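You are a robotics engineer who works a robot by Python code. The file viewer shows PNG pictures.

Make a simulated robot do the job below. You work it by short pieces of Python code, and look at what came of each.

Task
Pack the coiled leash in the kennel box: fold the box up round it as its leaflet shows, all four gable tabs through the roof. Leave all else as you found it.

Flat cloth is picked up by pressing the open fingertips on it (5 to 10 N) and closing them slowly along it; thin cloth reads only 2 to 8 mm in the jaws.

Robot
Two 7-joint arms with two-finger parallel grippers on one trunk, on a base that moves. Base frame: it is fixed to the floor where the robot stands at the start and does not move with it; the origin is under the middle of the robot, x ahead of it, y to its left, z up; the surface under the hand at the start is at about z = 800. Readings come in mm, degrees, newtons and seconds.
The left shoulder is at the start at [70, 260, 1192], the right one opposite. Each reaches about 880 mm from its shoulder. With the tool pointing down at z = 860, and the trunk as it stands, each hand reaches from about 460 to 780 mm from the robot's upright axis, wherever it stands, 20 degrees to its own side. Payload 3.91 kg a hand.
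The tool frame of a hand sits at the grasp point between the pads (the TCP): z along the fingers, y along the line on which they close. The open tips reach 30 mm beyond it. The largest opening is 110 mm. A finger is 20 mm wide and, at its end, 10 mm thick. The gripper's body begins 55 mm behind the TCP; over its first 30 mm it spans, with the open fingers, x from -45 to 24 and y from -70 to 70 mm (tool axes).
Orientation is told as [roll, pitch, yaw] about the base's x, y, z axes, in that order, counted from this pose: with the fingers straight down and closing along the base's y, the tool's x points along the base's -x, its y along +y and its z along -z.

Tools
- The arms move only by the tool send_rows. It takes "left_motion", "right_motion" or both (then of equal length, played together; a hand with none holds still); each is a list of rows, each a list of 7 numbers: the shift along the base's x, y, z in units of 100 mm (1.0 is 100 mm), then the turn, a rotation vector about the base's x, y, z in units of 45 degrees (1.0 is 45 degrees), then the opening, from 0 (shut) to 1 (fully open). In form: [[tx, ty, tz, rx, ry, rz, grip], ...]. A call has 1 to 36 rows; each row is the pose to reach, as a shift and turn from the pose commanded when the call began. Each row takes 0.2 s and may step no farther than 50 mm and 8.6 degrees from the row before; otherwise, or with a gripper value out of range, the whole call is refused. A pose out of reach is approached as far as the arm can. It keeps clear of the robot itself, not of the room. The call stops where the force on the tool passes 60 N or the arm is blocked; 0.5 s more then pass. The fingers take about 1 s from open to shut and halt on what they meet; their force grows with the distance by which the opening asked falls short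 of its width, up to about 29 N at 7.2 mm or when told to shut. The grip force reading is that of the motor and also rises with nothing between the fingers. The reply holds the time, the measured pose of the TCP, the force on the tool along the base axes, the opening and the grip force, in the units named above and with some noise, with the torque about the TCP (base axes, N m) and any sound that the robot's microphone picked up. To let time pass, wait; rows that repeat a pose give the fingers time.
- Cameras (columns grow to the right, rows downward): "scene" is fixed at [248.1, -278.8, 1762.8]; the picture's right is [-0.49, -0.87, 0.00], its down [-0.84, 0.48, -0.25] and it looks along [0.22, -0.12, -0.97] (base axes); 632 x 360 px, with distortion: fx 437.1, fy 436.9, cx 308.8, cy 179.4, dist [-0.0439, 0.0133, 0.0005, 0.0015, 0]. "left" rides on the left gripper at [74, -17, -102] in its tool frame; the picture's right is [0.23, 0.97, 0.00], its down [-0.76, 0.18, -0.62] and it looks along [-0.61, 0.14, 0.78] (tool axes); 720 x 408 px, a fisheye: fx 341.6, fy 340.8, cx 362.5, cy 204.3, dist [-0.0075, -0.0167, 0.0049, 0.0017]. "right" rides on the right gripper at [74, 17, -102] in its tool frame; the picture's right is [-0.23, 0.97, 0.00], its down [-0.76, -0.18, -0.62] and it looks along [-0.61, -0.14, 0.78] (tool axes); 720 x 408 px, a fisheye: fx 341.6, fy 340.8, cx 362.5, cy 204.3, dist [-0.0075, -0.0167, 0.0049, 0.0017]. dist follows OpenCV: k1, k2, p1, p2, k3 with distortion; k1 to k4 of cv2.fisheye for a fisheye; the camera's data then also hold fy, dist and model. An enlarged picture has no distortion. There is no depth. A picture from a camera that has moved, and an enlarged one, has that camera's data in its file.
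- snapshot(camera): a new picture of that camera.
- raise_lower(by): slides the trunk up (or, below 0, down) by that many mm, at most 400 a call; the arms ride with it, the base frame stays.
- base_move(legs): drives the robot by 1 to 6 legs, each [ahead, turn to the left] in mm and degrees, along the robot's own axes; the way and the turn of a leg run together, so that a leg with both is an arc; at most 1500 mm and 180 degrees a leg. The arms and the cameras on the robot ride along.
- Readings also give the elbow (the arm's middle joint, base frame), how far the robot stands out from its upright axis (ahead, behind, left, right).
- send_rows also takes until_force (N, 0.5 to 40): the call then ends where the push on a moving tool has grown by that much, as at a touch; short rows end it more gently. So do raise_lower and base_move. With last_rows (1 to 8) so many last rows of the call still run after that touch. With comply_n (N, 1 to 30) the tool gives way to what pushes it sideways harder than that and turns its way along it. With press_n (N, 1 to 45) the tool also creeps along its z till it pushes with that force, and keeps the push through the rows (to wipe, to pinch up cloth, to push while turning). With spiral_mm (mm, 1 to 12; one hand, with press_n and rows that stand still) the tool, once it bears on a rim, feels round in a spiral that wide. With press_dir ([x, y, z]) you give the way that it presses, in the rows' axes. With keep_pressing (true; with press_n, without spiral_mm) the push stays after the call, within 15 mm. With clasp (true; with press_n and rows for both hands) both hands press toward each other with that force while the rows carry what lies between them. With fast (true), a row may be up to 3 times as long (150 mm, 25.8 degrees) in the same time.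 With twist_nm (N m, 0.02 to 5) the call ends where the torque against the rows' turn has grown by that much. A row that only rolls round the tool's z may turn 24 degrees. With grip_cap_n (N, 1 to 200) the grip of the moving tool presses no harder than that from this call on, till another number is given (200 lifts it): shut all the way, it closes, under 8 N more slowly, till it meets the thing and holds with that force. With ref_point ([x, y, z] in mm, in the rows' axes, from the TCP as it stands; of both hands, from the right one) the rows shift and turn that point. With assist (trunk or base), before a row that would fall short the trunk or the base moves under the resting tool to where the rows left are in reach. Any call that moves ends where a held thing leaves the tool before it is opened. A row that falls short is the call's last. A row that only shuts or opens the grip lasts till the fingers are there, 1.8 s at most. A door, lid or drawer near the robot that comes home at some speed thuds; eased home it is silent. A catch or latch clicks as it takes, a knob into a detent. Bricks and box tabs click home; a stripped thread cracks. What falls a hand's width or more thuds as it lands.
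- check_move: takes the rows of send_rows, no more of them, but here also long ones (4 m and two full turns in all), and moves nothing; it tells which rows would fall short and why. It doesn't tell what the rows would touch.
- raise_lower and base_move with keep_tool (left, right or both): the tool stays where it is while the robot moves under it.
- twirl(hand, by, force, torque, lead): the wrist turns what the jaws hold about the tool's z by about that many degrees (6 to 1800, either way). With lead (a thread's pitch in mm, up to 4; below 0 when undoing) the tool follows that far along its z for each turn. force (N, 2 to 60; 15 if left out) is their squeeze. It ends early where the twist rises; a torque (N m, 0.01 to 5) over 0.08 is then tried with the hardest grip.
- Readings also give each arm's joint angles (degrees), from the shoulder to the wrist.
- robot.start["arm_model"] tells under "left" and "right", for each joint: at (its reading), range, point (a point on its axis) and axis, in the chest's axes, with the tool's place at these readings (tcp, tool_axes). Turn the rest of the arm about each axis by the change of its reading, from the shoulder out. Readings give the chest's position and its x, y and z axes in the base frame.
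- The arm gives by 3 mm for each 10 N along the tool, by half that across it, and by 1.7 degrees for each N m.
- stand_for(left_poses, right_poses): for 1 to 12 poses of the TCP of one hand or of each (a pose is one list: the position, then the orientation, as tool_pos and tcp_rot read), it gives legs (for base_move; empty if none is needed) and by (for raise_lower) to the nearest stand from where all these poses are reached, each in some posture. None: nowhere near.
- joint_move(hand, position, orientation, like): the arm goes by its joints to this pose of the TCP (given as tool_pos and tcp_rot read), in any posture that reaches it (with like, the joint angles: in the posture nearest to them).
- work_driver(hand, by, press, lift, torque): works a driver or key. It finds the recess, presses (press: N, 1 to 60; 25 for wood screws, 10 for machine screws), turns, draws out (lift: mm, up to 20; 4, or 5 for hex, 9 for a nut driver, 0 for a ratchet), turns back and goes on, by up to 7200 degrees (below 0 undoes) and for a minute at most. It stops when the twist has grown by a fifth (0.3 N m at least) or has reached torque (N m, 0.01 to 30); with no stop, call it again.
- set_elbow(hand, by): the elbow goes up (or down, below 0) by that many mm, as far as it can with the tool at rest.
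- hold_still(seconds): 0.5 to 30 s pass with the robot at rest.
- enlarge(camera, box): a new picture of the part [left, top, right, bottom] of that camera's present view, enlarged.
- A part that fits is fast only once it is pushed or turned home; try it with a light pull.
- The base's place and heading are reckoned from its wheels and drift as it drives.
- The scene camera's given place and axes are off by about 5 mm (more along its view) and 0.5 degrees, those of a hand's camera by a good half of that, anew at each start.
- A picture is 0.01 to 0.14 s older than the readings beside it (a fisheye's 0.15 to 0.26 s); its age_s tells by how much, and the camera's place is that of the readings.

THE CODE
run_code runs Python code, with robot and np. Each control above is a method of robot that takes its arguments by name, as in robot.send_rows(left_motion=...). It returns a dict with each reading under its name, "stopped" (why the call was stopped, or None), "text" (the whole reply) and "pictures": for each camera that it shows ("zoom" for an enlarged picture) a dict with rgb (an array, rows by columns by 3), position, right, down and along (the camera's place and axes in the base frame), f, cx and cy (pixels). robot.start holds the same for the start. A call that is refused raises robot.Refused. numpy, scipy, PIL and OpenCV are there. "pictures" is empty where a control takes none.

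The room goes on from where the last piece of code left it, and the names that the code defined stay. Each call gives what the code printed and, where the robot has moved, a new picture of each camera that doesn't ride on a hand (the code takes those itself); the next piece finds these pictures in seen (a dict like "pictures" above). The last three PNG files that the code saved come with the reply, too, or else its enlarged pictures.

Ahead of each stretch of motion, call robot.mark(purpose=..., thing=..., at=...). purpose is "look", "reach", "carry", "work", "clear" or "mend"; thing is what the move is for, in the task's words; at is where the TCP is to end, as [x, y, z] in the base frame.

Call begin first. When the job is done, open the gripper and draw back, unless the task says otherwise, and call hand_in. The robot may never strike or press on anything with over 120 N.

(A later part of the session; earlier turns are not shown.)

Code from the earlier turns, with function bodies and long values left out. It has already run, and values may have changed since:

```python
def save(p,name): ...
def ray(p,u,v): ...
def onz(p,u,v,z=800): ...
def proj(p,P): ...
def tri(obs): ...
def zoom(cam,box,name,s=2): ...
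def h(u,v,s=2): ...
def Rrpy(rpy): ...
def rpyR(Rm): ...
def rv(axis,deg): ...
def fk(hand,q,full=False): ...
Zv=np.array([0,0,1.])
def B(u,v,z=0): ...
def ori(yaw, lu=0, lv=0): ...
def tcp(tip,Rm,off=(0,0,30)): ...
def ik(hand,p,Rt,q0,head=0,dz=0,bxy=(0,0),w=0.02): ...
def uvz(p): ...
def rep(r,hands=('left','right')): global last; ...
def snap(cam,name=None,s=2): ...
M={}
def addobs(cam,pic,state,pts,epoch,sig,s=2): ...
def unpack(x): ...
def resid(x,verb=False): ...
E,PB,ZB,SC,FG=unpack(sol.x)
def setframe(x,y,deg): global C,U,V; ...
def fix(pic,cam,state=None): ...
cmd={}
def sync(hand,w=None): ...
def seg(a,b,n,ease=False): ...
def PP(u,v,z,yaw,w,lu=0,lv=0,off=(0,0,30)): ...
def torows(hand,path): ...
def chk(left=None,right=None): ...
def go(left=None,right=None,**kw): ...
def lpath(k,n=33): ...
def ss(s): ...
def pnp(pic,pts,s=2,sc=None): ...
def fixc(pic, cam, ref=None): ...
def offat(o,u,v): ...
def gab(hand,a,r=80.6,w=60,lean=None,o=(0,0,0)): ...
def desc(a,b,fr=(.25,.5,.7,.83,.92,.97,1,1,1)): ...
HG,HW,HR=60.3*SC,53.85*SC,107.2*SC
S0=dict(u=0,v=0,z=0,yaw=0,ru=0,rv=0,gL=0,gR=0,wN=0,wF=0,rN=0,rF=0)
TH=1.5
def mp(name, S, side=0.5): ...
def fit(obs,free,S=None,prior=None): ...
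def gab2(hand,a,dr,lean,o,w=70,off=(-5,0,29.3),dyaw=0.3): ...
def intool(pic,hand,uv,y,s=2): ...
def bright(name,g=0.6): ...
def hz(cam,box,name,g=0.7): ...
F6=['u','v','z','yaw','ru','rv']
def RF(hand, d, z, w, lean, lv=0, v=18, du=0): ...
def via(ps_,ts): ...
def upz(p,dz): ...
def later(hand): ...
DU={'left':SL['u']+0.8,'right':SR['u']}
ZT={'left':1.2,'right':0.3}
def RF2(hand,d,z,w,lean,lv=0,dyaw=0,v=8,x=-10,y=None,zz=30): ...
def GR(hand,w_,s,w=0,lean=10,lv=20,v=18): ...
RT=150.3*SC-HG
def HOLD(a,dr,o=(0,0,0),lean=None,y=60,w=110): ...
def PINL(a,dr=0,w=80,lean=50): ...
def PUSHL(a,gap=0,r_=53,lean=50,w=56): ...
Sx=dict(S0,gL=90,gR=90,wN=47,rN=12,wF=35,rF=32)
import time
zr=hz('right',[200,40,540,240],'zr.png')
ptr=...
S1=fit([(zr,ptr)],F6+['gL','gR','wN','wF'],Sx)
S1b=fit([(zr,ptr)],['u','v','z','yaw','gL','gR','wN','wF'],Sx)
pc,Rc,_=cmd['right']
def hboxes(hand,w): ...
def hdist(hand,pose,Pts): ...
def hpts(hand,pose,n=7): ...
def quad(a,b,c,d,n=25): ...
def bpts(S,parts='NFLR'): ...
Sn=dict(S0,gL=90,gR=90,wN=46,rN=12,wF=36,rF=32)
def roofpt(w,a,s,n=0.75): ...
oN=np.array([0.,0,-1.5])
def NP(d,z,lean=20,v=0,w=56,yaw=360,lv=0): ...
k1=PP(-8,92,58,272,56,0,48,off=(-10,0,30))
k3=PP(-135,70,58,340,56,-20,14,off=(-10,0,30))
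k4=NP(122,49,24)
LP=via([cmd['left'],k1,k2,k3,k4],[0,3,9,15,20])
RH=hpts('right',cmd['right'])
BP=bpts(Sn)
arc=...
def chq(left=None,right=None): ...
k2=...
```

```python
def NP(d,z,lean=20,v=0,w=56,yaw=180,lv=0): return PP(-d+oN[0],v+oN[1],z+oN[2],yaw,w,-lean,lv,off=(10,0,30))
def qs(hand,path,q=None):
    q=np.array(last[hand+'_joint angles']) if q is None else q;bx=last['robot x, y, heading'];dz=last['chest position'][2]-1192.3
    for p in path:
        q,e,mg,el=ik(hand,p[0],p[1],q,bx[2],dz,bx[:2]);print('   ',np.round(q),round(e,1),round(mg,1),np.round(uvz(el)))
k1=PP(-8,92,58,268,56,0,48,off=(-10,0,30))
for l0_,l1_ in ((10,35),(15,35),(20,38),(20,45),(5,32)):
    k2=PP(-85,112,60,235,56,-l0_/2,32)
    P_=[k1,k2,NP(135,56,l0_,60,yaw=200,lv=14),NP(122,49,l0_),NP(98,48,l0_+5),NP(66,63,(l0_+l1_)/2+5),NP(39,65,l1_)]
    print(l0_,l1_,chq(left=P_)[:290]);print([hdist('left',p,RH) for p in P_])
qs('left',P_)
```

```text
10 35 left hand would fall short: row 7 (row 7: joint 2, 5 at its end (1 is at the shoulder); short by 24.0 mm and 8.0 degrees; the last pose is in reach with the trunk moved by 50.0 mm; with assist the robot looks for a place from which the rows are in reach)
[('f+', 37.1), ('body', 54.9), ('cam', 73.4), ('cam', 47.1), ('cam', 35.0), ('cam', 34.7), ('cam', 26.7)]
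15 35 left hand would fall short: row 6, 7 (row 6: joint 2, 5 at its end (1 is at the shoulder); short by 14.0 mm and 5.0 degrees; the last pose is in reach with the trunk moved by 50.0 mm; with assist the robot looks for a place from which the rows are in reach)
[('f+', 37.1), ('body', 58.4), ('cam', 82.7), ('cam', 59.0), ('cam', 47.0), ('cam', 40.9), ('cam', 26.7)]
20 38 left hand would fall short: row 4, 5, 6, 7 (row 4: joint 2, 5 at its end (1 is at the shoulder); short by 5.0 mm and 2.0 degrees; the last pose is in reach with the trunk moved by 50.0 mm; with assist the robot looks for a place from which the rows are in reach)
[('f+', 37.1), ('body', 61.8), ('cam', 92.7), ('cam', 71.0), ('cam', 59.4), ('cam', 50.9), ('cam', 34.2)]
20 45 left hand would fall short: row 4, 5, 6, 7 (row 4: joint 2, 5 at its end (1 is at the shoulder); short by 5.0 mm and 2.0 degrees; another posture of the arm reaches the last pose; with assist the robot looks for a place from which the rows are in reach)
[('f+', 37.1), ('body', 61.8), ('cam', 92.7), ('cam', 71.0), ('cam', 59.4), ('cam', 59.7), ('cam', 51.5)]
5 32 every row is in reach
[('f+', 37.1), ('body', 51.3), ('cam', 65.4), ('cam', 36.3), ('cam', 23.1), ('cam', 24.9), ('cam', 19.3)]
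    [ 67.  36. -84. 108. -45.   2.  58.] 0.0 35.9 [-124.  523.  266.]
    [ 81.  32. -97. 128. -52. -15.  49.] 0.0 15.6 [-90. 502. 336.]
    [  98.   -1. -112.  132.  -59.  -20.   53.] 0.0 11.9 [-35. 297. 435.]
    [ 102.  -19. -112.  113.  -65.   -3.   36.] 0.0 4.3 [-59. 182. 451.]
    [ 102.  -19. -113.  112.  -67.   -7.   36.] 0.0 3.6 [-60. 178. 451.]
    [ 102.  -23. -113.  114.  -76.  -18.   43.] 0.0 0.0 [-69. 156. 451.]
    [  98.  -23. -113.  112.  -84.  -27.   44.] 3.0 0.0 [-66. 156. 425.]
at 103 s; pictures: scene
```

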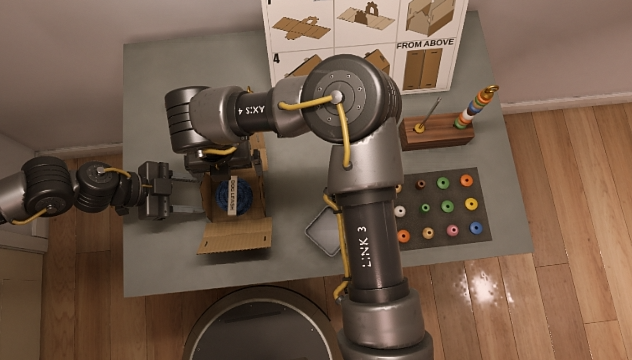

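```python
RB=3.0
def FP(u,v,z,psi,phi,w=56,hand='left'):
    # centre of the rounded outer corner of the pushing fingertip at (u,v,z)
    Rm=rv(Zv,psi)@ori(270,0,phi)
    return [tcp(B(u,v,z),Rm,(-10+RB,w/2+10-RB,30-RB)),Rm,w]
def NQ(w_,a_,s_,gap=0,psi=40,phi=50,v=5):
    d,z=roofpt(w_,a_,s_,0.75+RB+gap);return FP(-d+oN[0],v+oN[1],z+oN[2],psi,phi)
ST=[(46,58,12),(60,80,12),(75,102,12),(88,120,12),(95,128,14),(95,132.5,16)]
for psi,phi in ((30,50),(40,50),(45,55),(50,50),(35,40)):
    k1=PP(-8,92,58,270,56,0,50,off=(-10,0,30))
    k2=FP(-70,112,56,psi*0.5,phi);k3=FP(-122,70,50,psi*0.9,phi)
    P_=[k1,k2,k3,NQ(46,58,12,14,psi,phi)]+[NQ(*s,0,psi,phi) for s in ST]
    print(psi,phi,chq(left=P_)[:290]);print([hdist('left',p,RH) for p in P_[3:]])
    print([hdist('left',p,BP) for p in P_[:4]],[hdist('left',p,bpts(dict(Sn,wN=s[0],rN=s[1]-s[0],z=oN[2]))) for p,s in zip(P_[4:],ST)],round(hpts('left',P_[3])[:,2].min()-800))
    qs('left',[P_[i] for i in (1,2,3,6,9)])
```

```text
30 50 every row is in reach
[('body', 106.4), ('body', 92.4), ('body', 74.9), ('body', 56.5), ('body', 41.6), ('body', 32.7), ('body', 30.2)]
[('f-', 31.1), ('f-', 28.9), ('f+', 14.4), ('body', -11.6)] [('body', -10.4), ('body', -6.5), ('f+', -0.4), ('f+', -1.2), ('f+', -2.5), ('f+', -3.3)] 22
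    [ 52.  43. -78. 134. -41. -27.  72.] 0.0 10.3 [-191.  560.  211.]
    [ 48.  32. -88. 142. -34. -58.  80.] 0.0 2.2 [-173.  501.  167.]
    [ 43.  19. -84. 134. -41. -65.  83.] 0.0 10.4 [-166.  422.  124.]
    [ 57.  18. -88. 131. -45. -57.  99.] 0.0 12.7 [-107.  418.  192.]
    [ 58.  19. -85. 128. -46. -53.  96.] 0.0 16.3 [-107.  424.  197.]
40 50 every row is in reach
[('body', 114.3), ('body', 100.4), ('body', 83.0), ('body', 64.5), ('body', 50.2), ('body', 41.8), ('body', 39.3)]
[('f-', 31.1), ('f-', 24.4), ('f+', 14.6), ('body', -5.9)] [('body', -8.6), ('f+', -0.1), ('f+', -0.2), ('f+', -1.0), ('f+', -1.8), ('f+', -1.9)] 22
    [ 50.  42. -78. 136. -40. -33.  75.] 0.0 8.3 [-192.  556.  204.]
    [ 46.  29. -93. 142. -23. -70.  76.] 0.0 1.5 [-175.  483.  150.]
    [ 13.  11. -57. 133. -47. -77.  60.] 0.2 10.6 [-311.  361.   28.]
    [  69.    8. -102.  132.  -54.  -69.  131.] 0.1 12.4 [-62. 355. 251.]
    [ 63.  13. -92. 128. -51. -64. 117.] 0.0 15.8 [-81. 384. 220.]
45 55 every row is in reach
[('body', 124.0), ('body', 110.1), ('body', 92.7), ('body', 74.0), ('body', 59.4), ('body', 51.1), ('body', 48.6)]
[('f-', 31.1), ('f-', 22.1), ('f+', 14.3), ('body', -1.6)] [('body', -6.9), ('f+', -0.2), ('f+', -0.2), ('f+', -0.6), ('f+', -1.1), ('f+', -1.6)] 17
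    [ 39.  44. -70. 135. -35. -34.  66.] 0.0 8.6 [-232.  561.  170.]
    [  7.  26. -63. 142.  -3. -68.  24.] 0.0 2.4 [-363.  453.   43.]
    [ -6.   3. -67. 132.  46. -66. -36.] 0.0 11.8 [-437.  299.   12.]
    [ 12.   8. -72. 131.  39. -74. -13.] 0.0 12.8 [-328.  337.   21.]
    [ 27.  15. -67. 128. -21. -73.  53.] 0.0 15.5 [-237.  388.   63.]
50 50 every row is in reach
[('body', 122.3), ('body', 108.4), ('body', 91.1), ('body', 72.5), ('body', 57.7), ('body', 49.3), ('body', 46.8)]
[('f-', 31.1), ('f-', 20.2), ('f+', 14.5), ('body', 0.2)] [('body', -2.8), ('f+', -0.3), ('f+', -0.2), ('f+', -0.4), ('f+', -0.7), ('f+', -1.6)] 22
    [ 50.  41. -79. 137. -39. -40.  78.] 0.0 6.7 [-190.  549.  198.]
    [  7.  20. -57. 142. -19. -79.  38.] 0.0 1.8 [-358.  417.   31.]
    [ 38.  10. -86. 132. -41. -89.  95.] 0.0 12.3 [-178.  361.   96.]
    [ 28.  11. -73. 131. -16. -85.  56.] 0.0 13.5 [-229.  366.   63.]
    [ 24.  10. -71. 128.  10. -83.  25.] 0.0 16.2 [-252.  353.   49.]
35 40 every row is in reach
[('body', 99.6), ('body', 85.7), ('body', 68.2), ('body', 49.5), ('body', 34.6), ('body', 25.9), ('body', 23.4)]
[('f-', 31.1), ('f-', 26.9), ('s+', 13.0), ('body', -9.9)] [('body', -7.4), ('body', -2.6), ('f+', -0.0), ('f+', -0.2), ('f+', -1.0), ('f+', -1.1)] 24
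    [ 69.  36. -93. 136. -48. -33.  93.] 0.0 8.1 [-122.  524.  275.]
    [  87.    7. -122.  143.  -42.  -63.  138.] 0.1 1.2 [-37. 353. 351.]
    [  84.   -6. -116.  133.  -61.  -61.  159.] 0.1 11.0 [-39. 263. 335.]
    [  84.    2. -108.  130.  -58.  -52.  146.] 0.0 14.0 [-36. 317. 340.]
    [  81.    6. -103.  126.  -56.  -48.  136.] 0.0 17.8 [-40. 345. 325.]
at 103 s; pictures: scene
```

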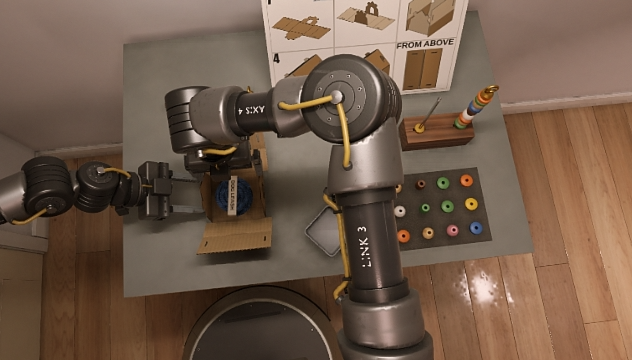

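```python
def NQ(w_,a_,s_,gap=0,psi=30,phi=45,v=10,w=110):
    d,z=roofpt(w_,a_,s_,0.75+RB+gap);return FP(-d+oN[0],v+oN[1],z+oN[2],psi,phi,w)
for psi,phi,v_ in ((25,45,15),(30,45,15),(30,50,15),(35,48,15)):
    k1=PP(-8,92,58,270,64,0,50,off=(-10,0,30))
    k2=FP(-62,112,58,psi*0.3,phi,90);k3=FP(-120,74,50,psi*0.8,phi,110)
    LP=via([cmd['left'],k1,k2,k3,NQ(46,58,12,10,psi,phi,v_)],[0,2,6,10,13])
    A_=[NQ(*s,0,psi,phi,v_) for s in ST]
    print(psi,phi,chq(left=LP+A_)[:290]);print([hdist('left',p,RH) for p in A_])
    print([hdist('left',p,BP) for p in LP],[hdist('left',p,bpts(dict(Sn,wN=s[0],rN=s[1]-s[0],z=oN[2]))) for p,s in zip(A_,ST)],round(hpts('left',LP[-1])[:,2].min()-800))
    qs('left',[LP[i] for i in (5,8,10,12)]+[A_[2],A_[5]])
```

```text
25 45 every row is in reach
[('body', 105.7), ('body', 88.4), ('body', 69.7), ('body', 54.4), ('body', 45.5), ('body', 43.0)]
[('f+', 17.3), ('f+', 31.1), ('f-', 39.6), ('f-', 29.7), ('f-', 32.6), ('f+', 45.8), ('f+', 30.4), ('f+', 20.5), ('f+', 13.9), ('f+', 12.6), ('s+', 7.3), ('s+', 2.0), ('body', -3.8)] [('s+', -7.4), ('s+', -1.3), ('f+', 0.0), ('f+', -1.3), ('f+', -2.1), ('f+', -2.9)] 25
    [ 62.  41. -85. 133. -46. -21.  76.] 0.0 10.8 [-157.  552.  249.]
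    [ 62.  32. -98. 144. -41. -48.  90.] 0.0 0.3 [-127.  503.  231.]
    [  65.   21. -104.  142.  -42.  -59.  102.] 0.0 1.8 [-94. 437. 227.]
    [  65.   11. -103.  136.  -48.  -62.  114.] 0.0 8.0 [-77. 376. 225.]
    [ 70.  13. -99. 134. -49. -54. 115.] 0.0 10.3 [-65. 388. 259.]
    [ 69.  16. -95. 130. -49. -48. 109.] 0.0 13.9 [-70. 404. 255.]
30 45 every row is in reach
[('body', 108.2), ('body', 91.0), ('body', 72.2), ('body', 56.9), ('body', 48.1), ('body', 45.5)]
[('f+', 17.4), ('f+', 31.1), ('f-', 39.4), ('f-', 28.7), ('f-', 31.1), ('f+', 45.8), ('f+', 30.2), ('f+', 20.0), ('f+', 13.8), ('f+', 12.8), ('s+', 8.5), ('s+', 4.3), ('body', -1.5)] [('s+', -6.9), ('s+', -0.1), ('f+', 0.1), ('f+', -1.3), ('f+', -2.1), ('f+', -2.3)] 25
    [ 62.  41. -85. 134. -45. -23.  77.] 0.0 10.1 [-156.  550.  247.]
    [  68.   30. -108.  144.  -31.  -53.   91.] 0.1 0.0 [-107.  489.  254.]
    [  69.   16. -110.  142.  -39.  -65.  111.] 0.0 1.7 [-74. 407. 249.]
    [  73.    3. -112.  136.  -51.  -67.  133.] 0.1 8.2 [-52. 322. 271.]
    [  75.    8. -104.  134.  -52.  -59.  128.] 0.0 10.3 [-50. 355. 284.]
    [ 72.  12. -98. 130. -51. -54. 120.] 0.0 13.8 [-59. 380. 269.]
30 50 every row is in reach
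[('body', 112.9), ('body', 95.7), ('body', 77.0), ('body', 61.8), ('body', 53.1), ('body', 50.6)]
[('f+', 17.3), ('f+', 31.1), ('f-', 39.4), ('f-', 28.8), ('f-', 31.1), ('f+', 45.9), ('f+', 30.4), ('f+', 20.1), ('f+', 13.8), ('f+', 13.0), ('s+', 10.0), ('s+', 7.8), ('body', -0.8)] [('s+', -4.1), ('f+', 0.2), ('f+', 0.1), ('f+', -1.3), ('f+', -2.1), ('f+', -2.3)] 24
    [ 53.  44. -79. 133. -43. -21.  69.] 0.0 11.2 [-187.  563.  220.]
    [ 49.  36. -89. 143. -34. -50.  76.] 0.0 0.6 [-179.  524.  181.]
    [ 47.  27. -91. 142. -33. -63.  80.] 0.0 2.2 [-167.  469.  149.]
    [ 44.  18. -88. 136. -39. -69.  85.] 0.0 8.3 [-162.  413.  124.]
    [ 59.  16. -93. 134. -45. -62. 104.] 0.0 10.0 [-98. 404. 199.]
    [ 59.  18. -89. 131. -46. -57. 100.] 0.0 13.3 [-101.  414.  199.]
35 48 every row is in reach
[('body', 113.7), ('body', 96.5), ('body', 77.7), ('body', 62.4), ('body', 53.6), ('body', 51.0)]
[('f+', 17.4), ('f+', 31.1), ('f-', 39.2), ('f-', 27.8), ('f-', 29.6), ('f+', 45.8), ('f+', 30.2), ('f+', 19.7), ('f+', 13.8), ('f+', 13.0), ('s+', 10.6), ('s+', 8.9), ('body', 3.1)] [('s+', -3.1), ('f+', 0.3), ('f+', 0.3), ('f+', -0.6), ('f+', -1.3), ('f+', -1.4)] 25
    [ 56.  42. -81. 134. -43. -24.  73.] 0.0 10.1 [-175.  557.  228.]
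    [  60.   32. -104.  144.  -25.  -57.   81.] 0.1 0.0 [-135.  503.  218.]
    [  60.   20. -106.  142.  -30.  -71.   95.] 0.0 2.0 [-107.  431.  199.]
    [  84.   -6. -130.  135.  -25.  -75.  133.] 0.2 8.9 [-39. 269. 331.]
    [  74.    5. -107.  134.  -52.  -66.  134.] 0.1 10.3 [-50. 338. 280.]
    [ 69.  11. -98. 130. -52. -61. 122.] 0.0 13.5 [-65. 372. 250.]
at 103 s; pictures: scene
```

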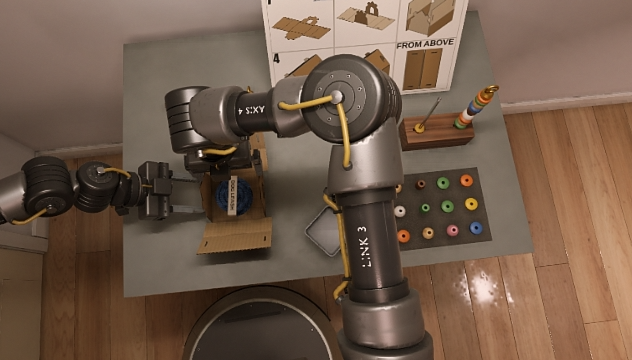

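```python
psi,phi,v_=32,50,15
k1=PP(-8,92,52,270,58,0,50,off=(-10,0,30))
k2=FP(-60,108,45,psi*0.25,phi,72);k3=FP(-114,70,42,psi*0.75,phi,95)
k4=FP(-121,v_+5,41,psi,phi,110)
LP=via([cmd['left'],k1,k2,k3,k4],[0,2,6,10,13])
print([hdist('left',p,BP) for p in LP],[round(hpts('left',p)[:,2].min()-800) for p in LP]);qs('left',LP[6:11])
if chk(left=LP):
    robot.mark(purpose='reach',thing='near wall and roof of the kennel box',at=list(map(float,k4[0])))
    r=go(left=LP,grip_cap_n=200);rep(r,('right',));print(r['chest position'])
    time.sleep(0.5)
    zr=hz('right',[200,40,540,240],'zr.png')
    pl=fixc(snap('left','l.png'),'left');bright('l.png',0.7)
    ps=snap('scene','s.png')
```

```text
[('f+', 17.4), ('f-', 31.1), ('f-', 38.9), ('f-', 29.3), ('f-', 28.4), ('f+', 38.3), ('f+', 25.4), ('f+', 15.5), ('f+', 9.1), ('f+', 11.7), ('s+', 10.9), ('s+', 12.9), ('body', 11.5)] [37, 37, 36, 34, 32, 30, 29, 28, 27, 27, 27, 26, 26]
    [ 49.  42. -78. 134. -41. -27.  69.] 0.0 10.1 [-196.  553.  196.]
    [ 47.  40. -80. 138. -39. -37.  71.] 0.0 6.5 [-196.  542.  182.]
    [ 46.  37. -83. 140. -37. -46.  74.] 0.0 4.2 [-192.  524.  167.]
    [ 44.  32. -86. 141. -35. -56.  76.] 0.0 3.1 [-187.  499.  152.]
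    [ 44.  28. -88. 141. -35. -62.  78.] 0.0 3.5 [-180.  472.  138.]
check: every row is in reach
t 106.3 stopped None
left tcp [338.3, -163.0, 854.1] [-0.3, -49.9, -82.5] tip uvz [-174.   -10.    34.8] F uvz [-0.5 -0.2 -0.6] T [-0.02, 0.0, 0.01] w 110.2 0.0 q [48.2, 19.0, -100.2, 137.6, -16.8, -73.0, 73.6]
  > left joints allow a turn about the tool's z of: [300.0, -170.0]
  err left [1.2 0.6 1.1] [0.1 0.2 0.1]
t 106.3 stopped None
right tcp [531.3, -263.3, 920.3] [0.1, -3.9, 155.1] tip uvz [29.1 -0.4 90.4] F uvz [-0.5  0.2 10.3] T [-0.03, 0.12, 0.01] w 109.7 0.2 q [106.4, 7.5, -117.6, 98.8, -62.5, 16.2, 4.3]
  > left joints allow a turn about the tool's z of: [300.0, -170.0]
[97.1, -15.4, 1189.6]
at 106 s; pictures: scene, zr.png, l.png, s.png
```

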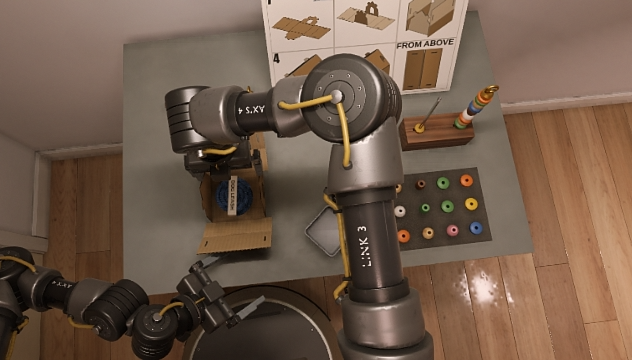

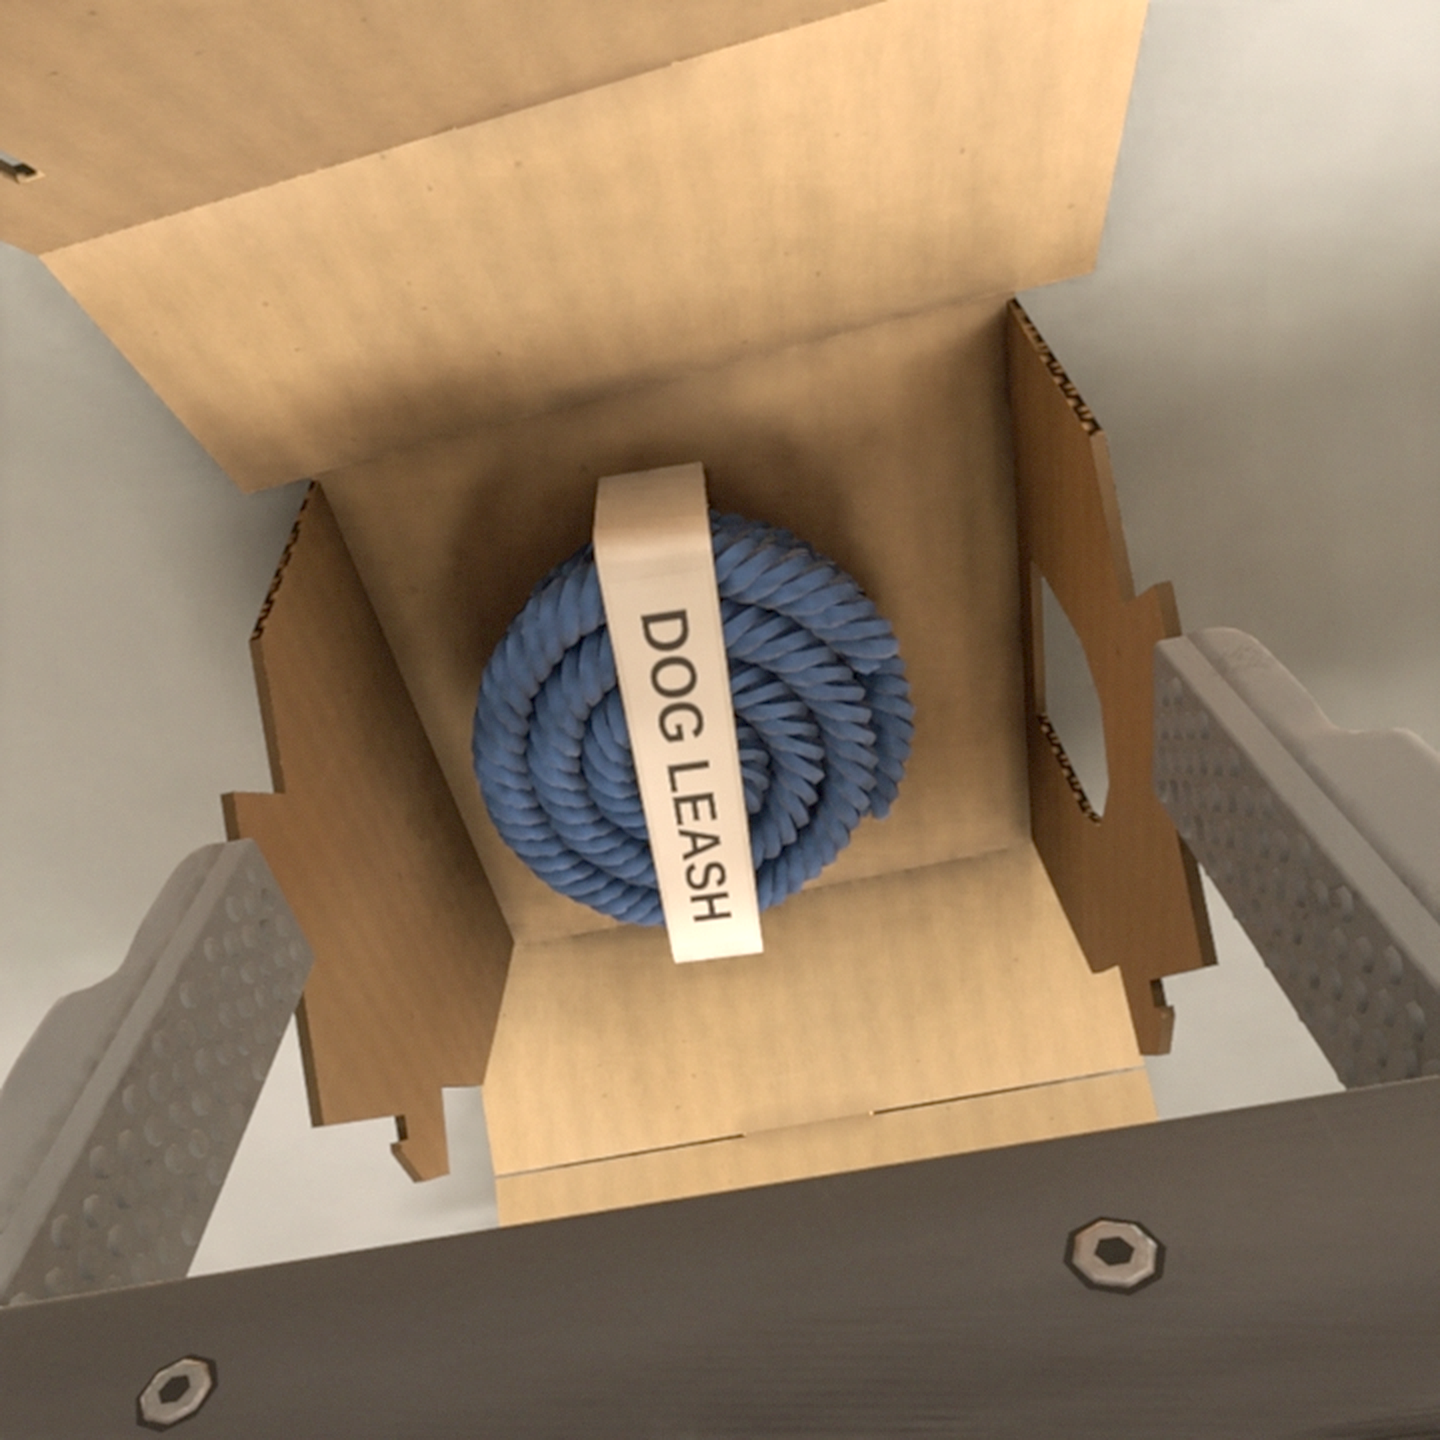

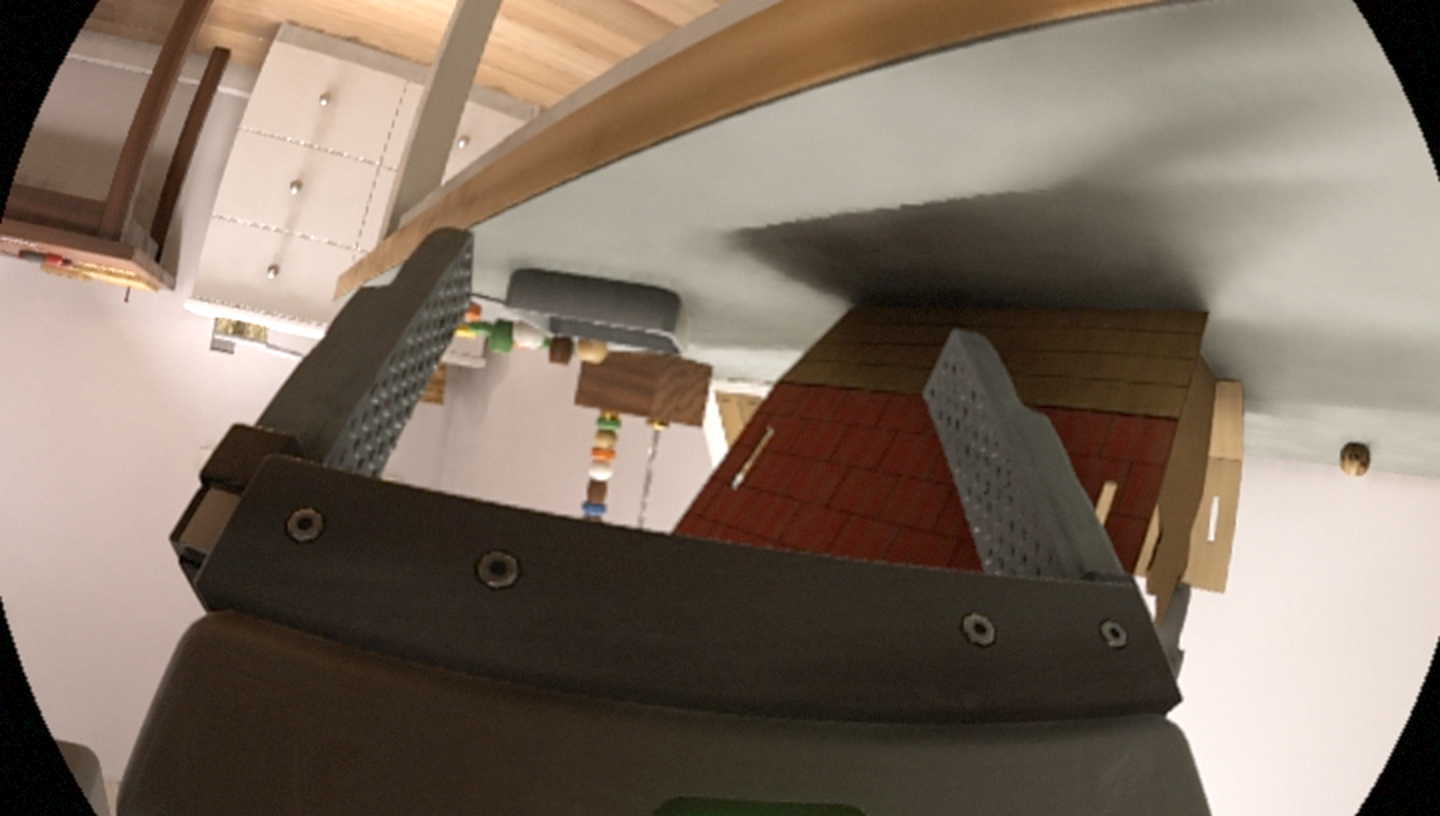

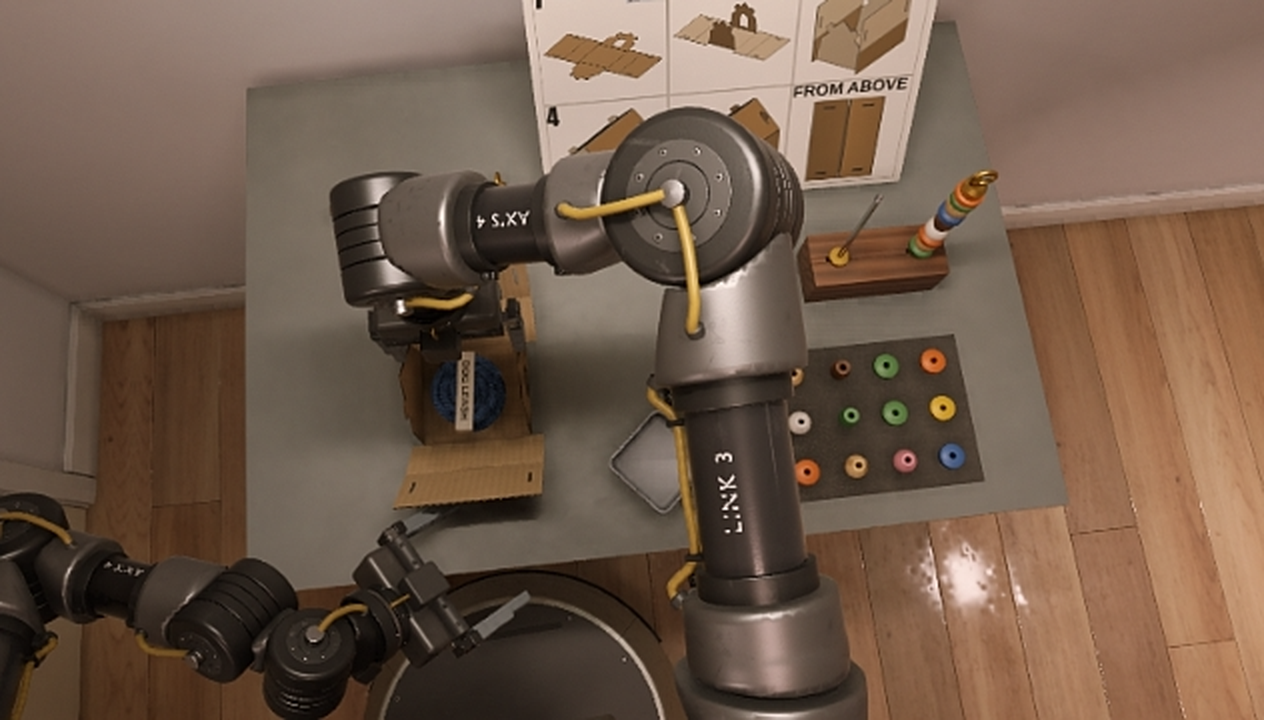

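```python
ptl={'LwallNL-':(1207,311),'RwallNR-':(851,308),'NcutL-':(1176,419),'NcutR-':(778,381),'NslotLio-':(1117,483),'NslotRio-':(768,428),'NslotRoo-':(732,487),'LwallFL':(1241,383),'FcutL':(1242,459),'FroofL':(1224,592)}
SLn=fit([(pl,ptl)],['u','v','z','rN','rF'],Sn)
oN=np.clip(np.array([SLn['u'],SLn['v'],SLn['z']]),[-2,-2,-3],[2,2,0]);print(oN)
A_=[NQ(48,64,12,6,psi,phi,v_+1)]+[NQ(w_,a_,12,0,psi,phi,v_) for w_,a_ in [(52,68),(60,79),(68,90),(75,99),(81,107),(85,112),(88,115)]]
if chk(left=A_):
    robot.mark(purpose='work',thing='near wall and roof of the kennel box',at=list(map(float,A_[-1][0])))
    r=go(left=A_);rep(r,('right',))
    time.sleep(0.5)
    zr=hz('right',[220,100,540,280],'zr.png')
    pl=fixc(snap('left','l.png'),'left');bright('l.png',0.7)
    zs=fix(zoom('scene',[185,160,285,235],'zs.png'),'scene')
```

```text
{'u': 1.74, 'v': -3.58, 'z': -1.23, 'rN': 13.52, 'rF': 31.04} rms 0.61 worst LwallFL 0.74
[ 1.7 -2.  -1.2]
check: every row is in reach
t 108.3 stopped None
left tcp [397.0, -198.0, 877.4] [-0.4, -50.0, -82.6] tip uvz [-106.   -17.1   58.1] F uvz [-1.   1.   0.2] T [0.02, 0.02, 0.01] w 110.1 0.1 q [78.1, 11.4, -115.1, 132.0, -21.6, -60.5, 106.8]
  > left joints allow a turn about the tool's z of: [280.0, -60.0]
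  err left [0.7 0.7 1.4] [-0.   0.3 -0. ]
t 108.3 stopped None
right tcp [531.4, -263.1, 920.3] [0.1, -3.8, 155.2] tip uvz [29.2 -0.1 90.4] F uvz [ 0.3 -0.3 11.6] T [-0.03, 0.07, -0.01] w 109.7 0.5 q [106.3, 7.5, -117.6, 98.8, -62.4, 16.2, 4.3]
  > left joints allow a turn about the tool's z of: [280.0, -60.0]
at 108 s; pictures: scene, zr.png, l.png, zs.png
```

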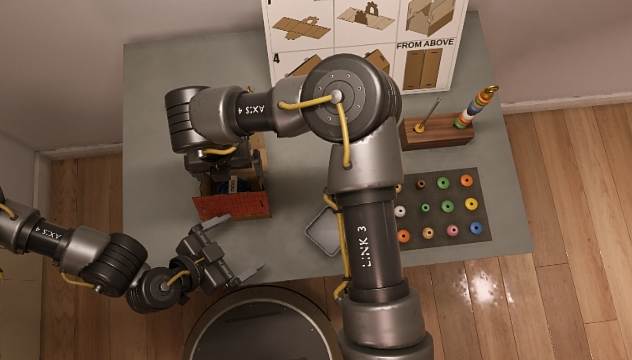

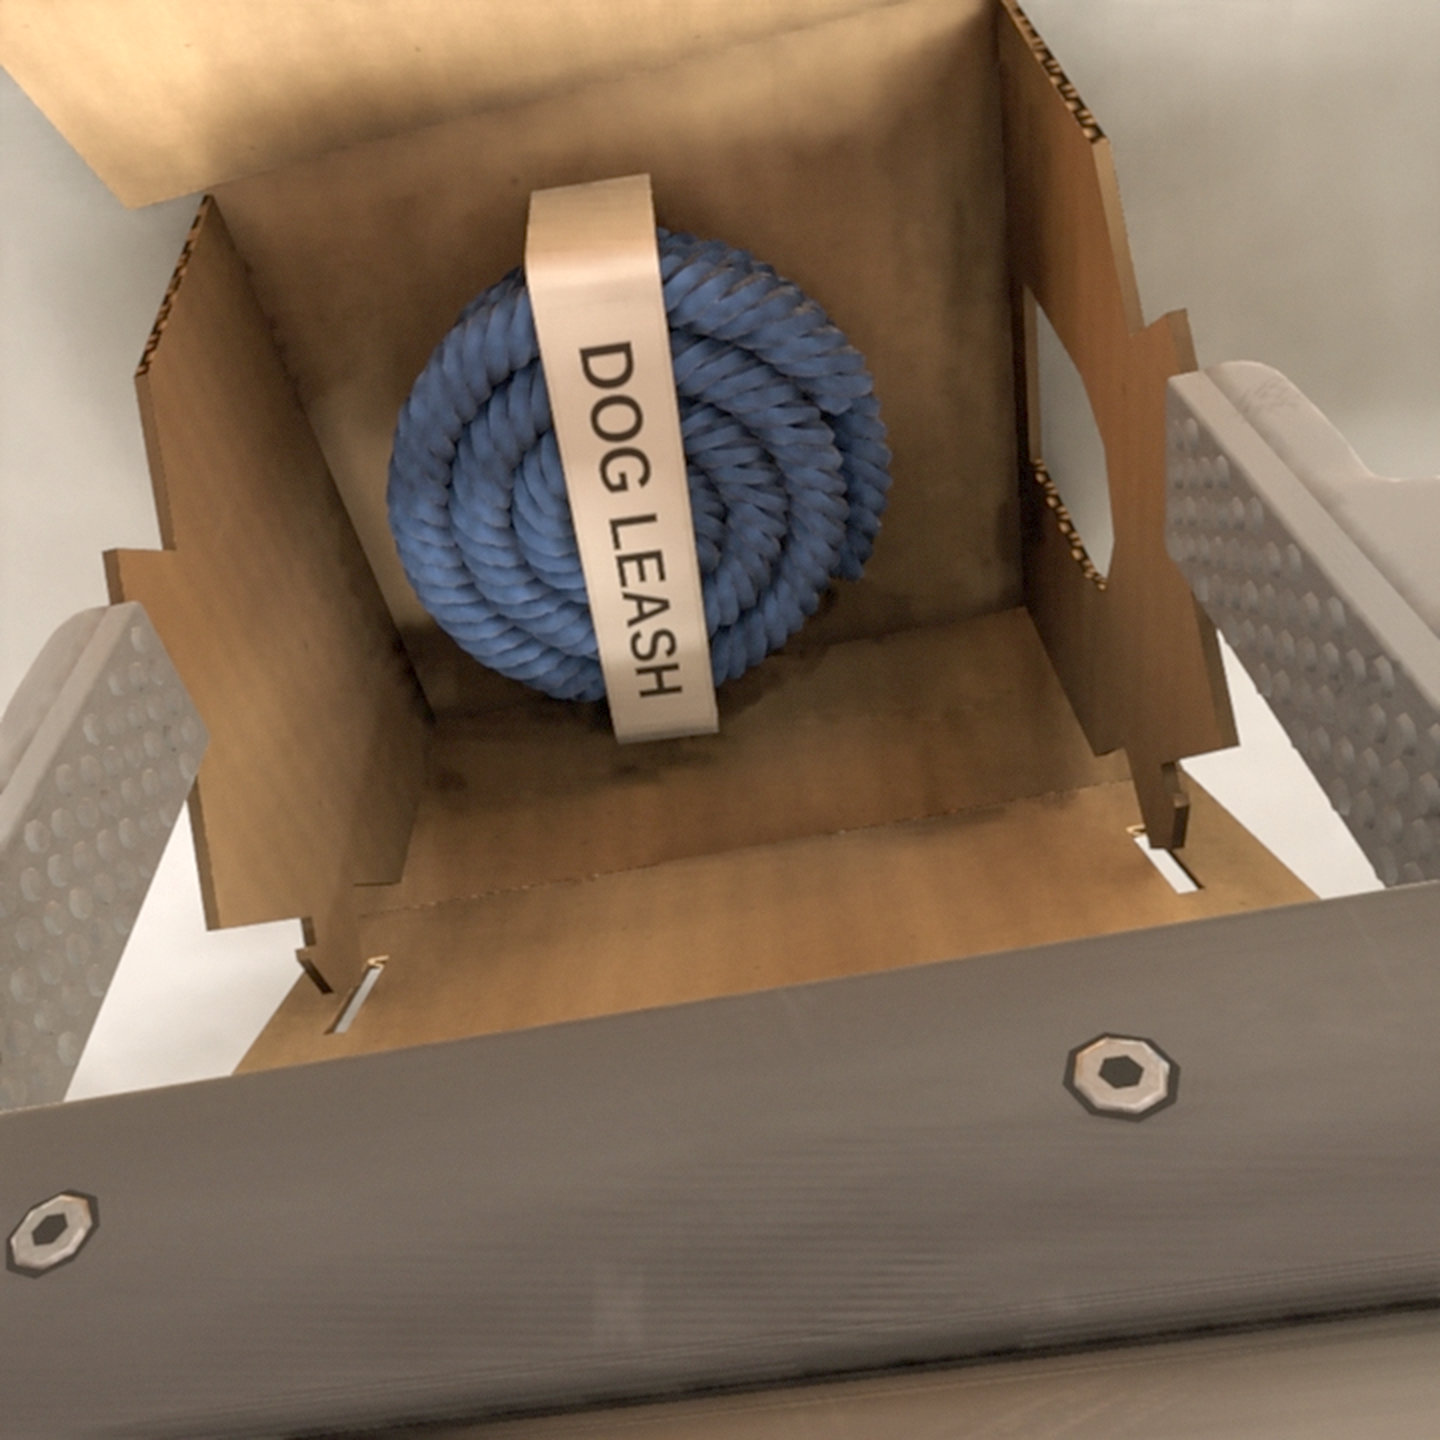

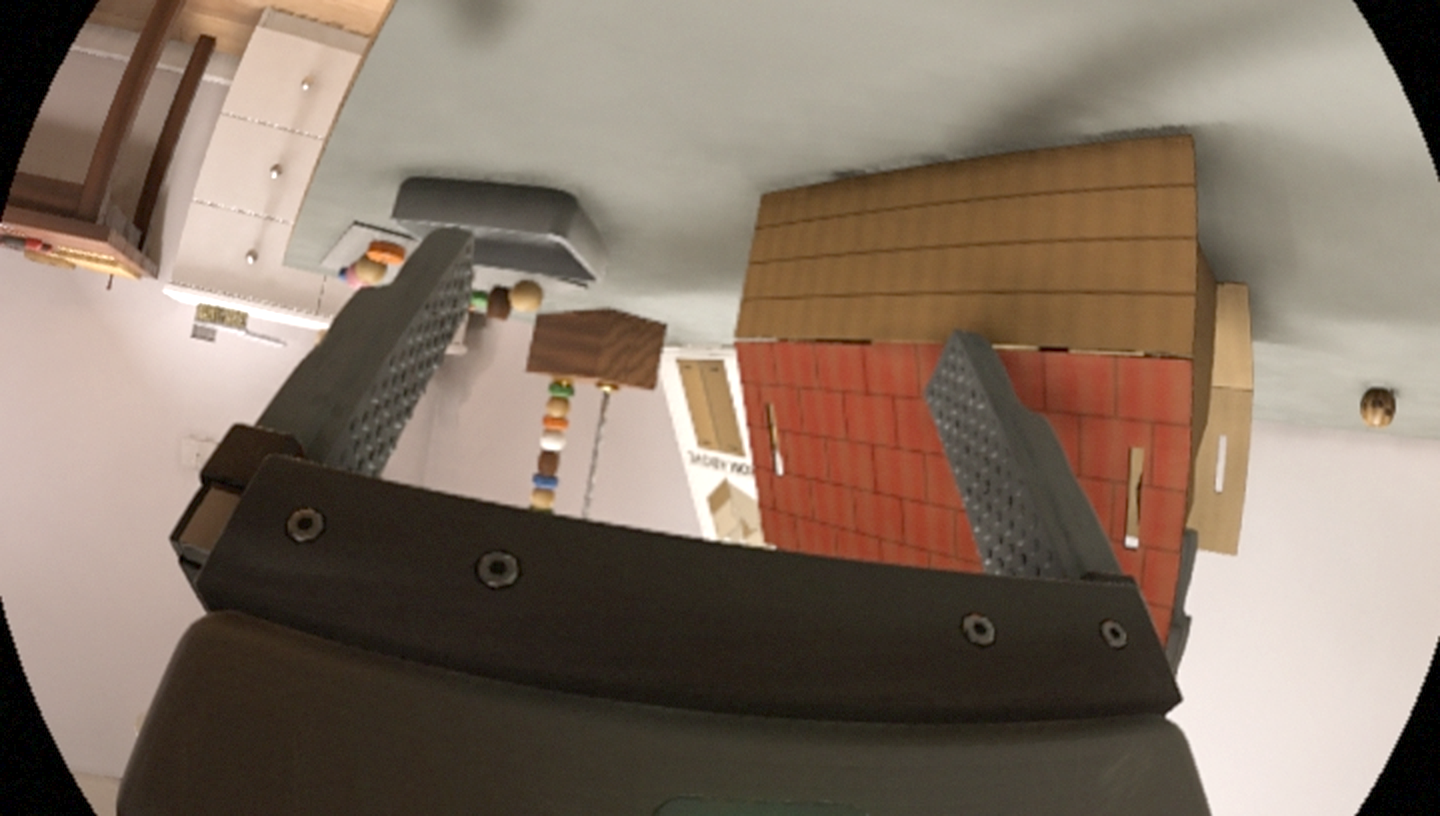

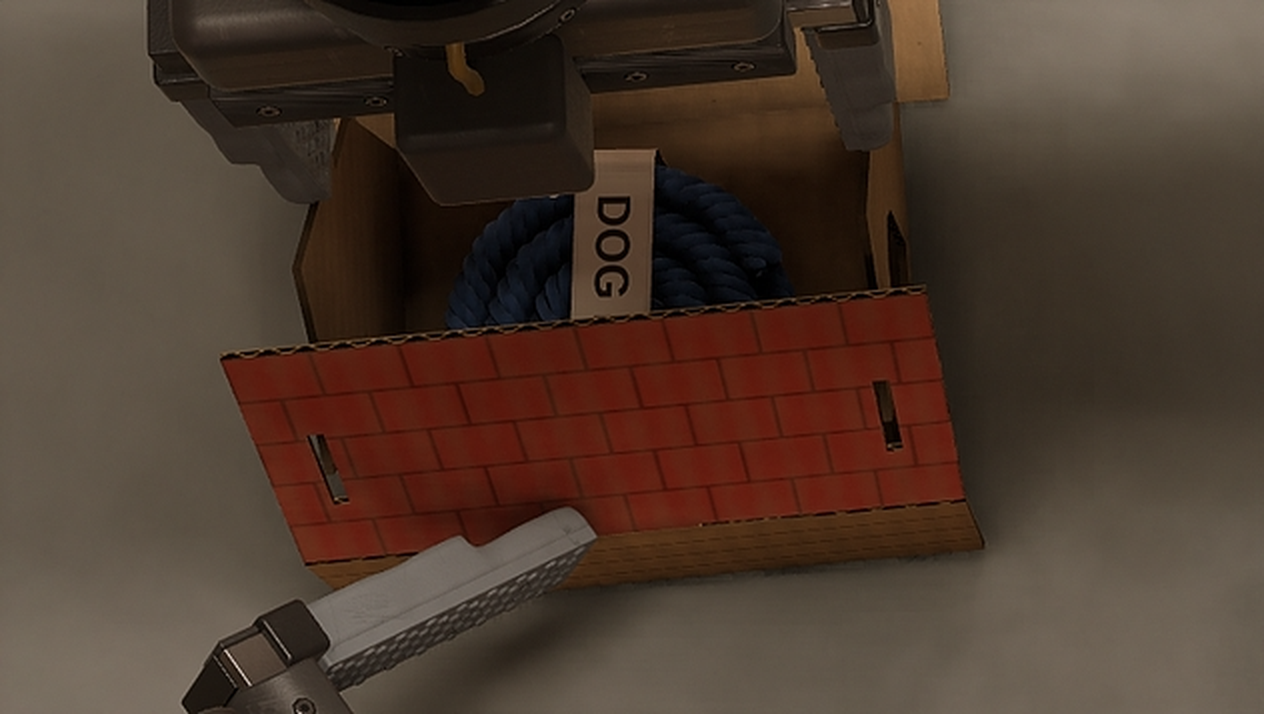

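```python
ptl={'LwallNL-':(1190,135),'RwallNR-':(763,194),'NcutL-':(1190,358),'NcutR-':(734,340),'NslotLio-':(1145,448),'NslotLii-':(1131,447),'NslotLoo-':(1137,549),'NslotLoi-':(1125,547),'LwallFL':(1247,284),'FcutL':(1252,389),'FroofL':(1236,555)}
Sc=dict(Sn,wN=86,rN=25)
SLn=fit([(pl,ptl)],['u','v','z','yaw','wN','rN','rF'],Sc)
ptr={'LwallFL':(134,209),'LshF':(148,373),'LtabF0':(174,549),'LtabF1':(117,550),'LtabF1-':(104,552),'Lapex':(219,927),'Lapex-':(207,929),'LtabN0':(355,884),'LshN':(401,882),'RshF':(1095,142),'RtabF1':(1170,313),'RtabF1-':(1186,308),'Rapex':(1223,748),'Rapex-':(1238,744),'RshN':(1095,756),'RtabN0':(1125,748),'RtabN1':(1151,847),'LtabN2':(333,992),
 'NslotLoo':(324,1035),'NslotLoi':(347,1031),'NslotLio':(369,958),'NslotLii':(388,955),'NslotRoo':(1205,887),'NslotRoi':(1178,893),'NslotRii':(1126,828)}
SRn=fit([(zr,ptr)],F6+['gL','gR','wN','rN'],dict(Sc,wN=SLn['wN']),prior={'wN':0.5})
print({k:np.round(np.array(M[k])*SC,2) for k in M if 'slot' in k})
for k in ['NslotLoo','NslotLoi','NslotLio','NslotRoo','NslotRoi','NslotRii','RtabN1','LtabN2']: print(k,proj(zr,mp(k,SRn))[0]*2+.5,ptr[k])
a=hz('right',[265,255,325,305],'a.png');b=hz('right',[460,220,520,270],'b.png');c=hz('left',[540,210,600,285],'c.png')
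```

```text
{'u': 3.56, 'v': -2.31, 'z': -2.68, 'yaw': 0.2, 'wN': 88.46, 'rN': 27.3, 'rF': 31.96} rms 0.34 worst LwallFL 0.55
{'u': -0.15, 'v': -0.74, 'z': -7.62, 'yaw': 0.06, 'ru': -0.29, 'rv': 0.07, 'gL': 89.52, 'gR': 90.34, 'wN': 89.26, 'rN': 26.34} rms 0.33 worst RtabN0 0.75
{'NslotLoo': array([-154.2,   61.9]), 'NslotLoi': array([-154.2,   58.3]), 'NslotLio': array([-128.7,   61.9]), 'NslotLii': array([-128.7,   58.3]), 'NslotRoo': array([-154.2,  -61.9]), 'NslotRoi': array([-154.2,  -58.3]), 'NslotRio': array([-128.7,  -61.9]), 'NslotRii': array([-128.7,  -58.3]), 'FslotLoo': array([154.2,  61.9]), 'FslotLoi': array([154.2,  58.3]), 'FslotLio': array([128.7,  61.9]), 'FslotLii': array([128.7,  58.3]), 'FslotRoo': array([154.2, -61.9]), 'FslotRoi': array([154.2, -58.3]), 'FslotRio': array([128.7, -61.9]), 'FslotRii': array([128.7, -58.3])}
NslotLoo [ 321.5 1033.6] (324, 1035)
NslotLoi [ 345.2 1029.7] (347, 1031)
NslotLio [368.1 960.4] (369, 958)
NslotRoo [1207.9  887.8] (1205, 887)
NslotRoi [1179.6  892.4] (1178, 893)
NslotRii [1127.9  830.1] (1126, 828)
RtabN1 [1150.6  847.3] (1151, 847)
LtabN2 [332.1 990.2] (333, 992)
at 108 s; pictures: a.png, b.png, c.png
```

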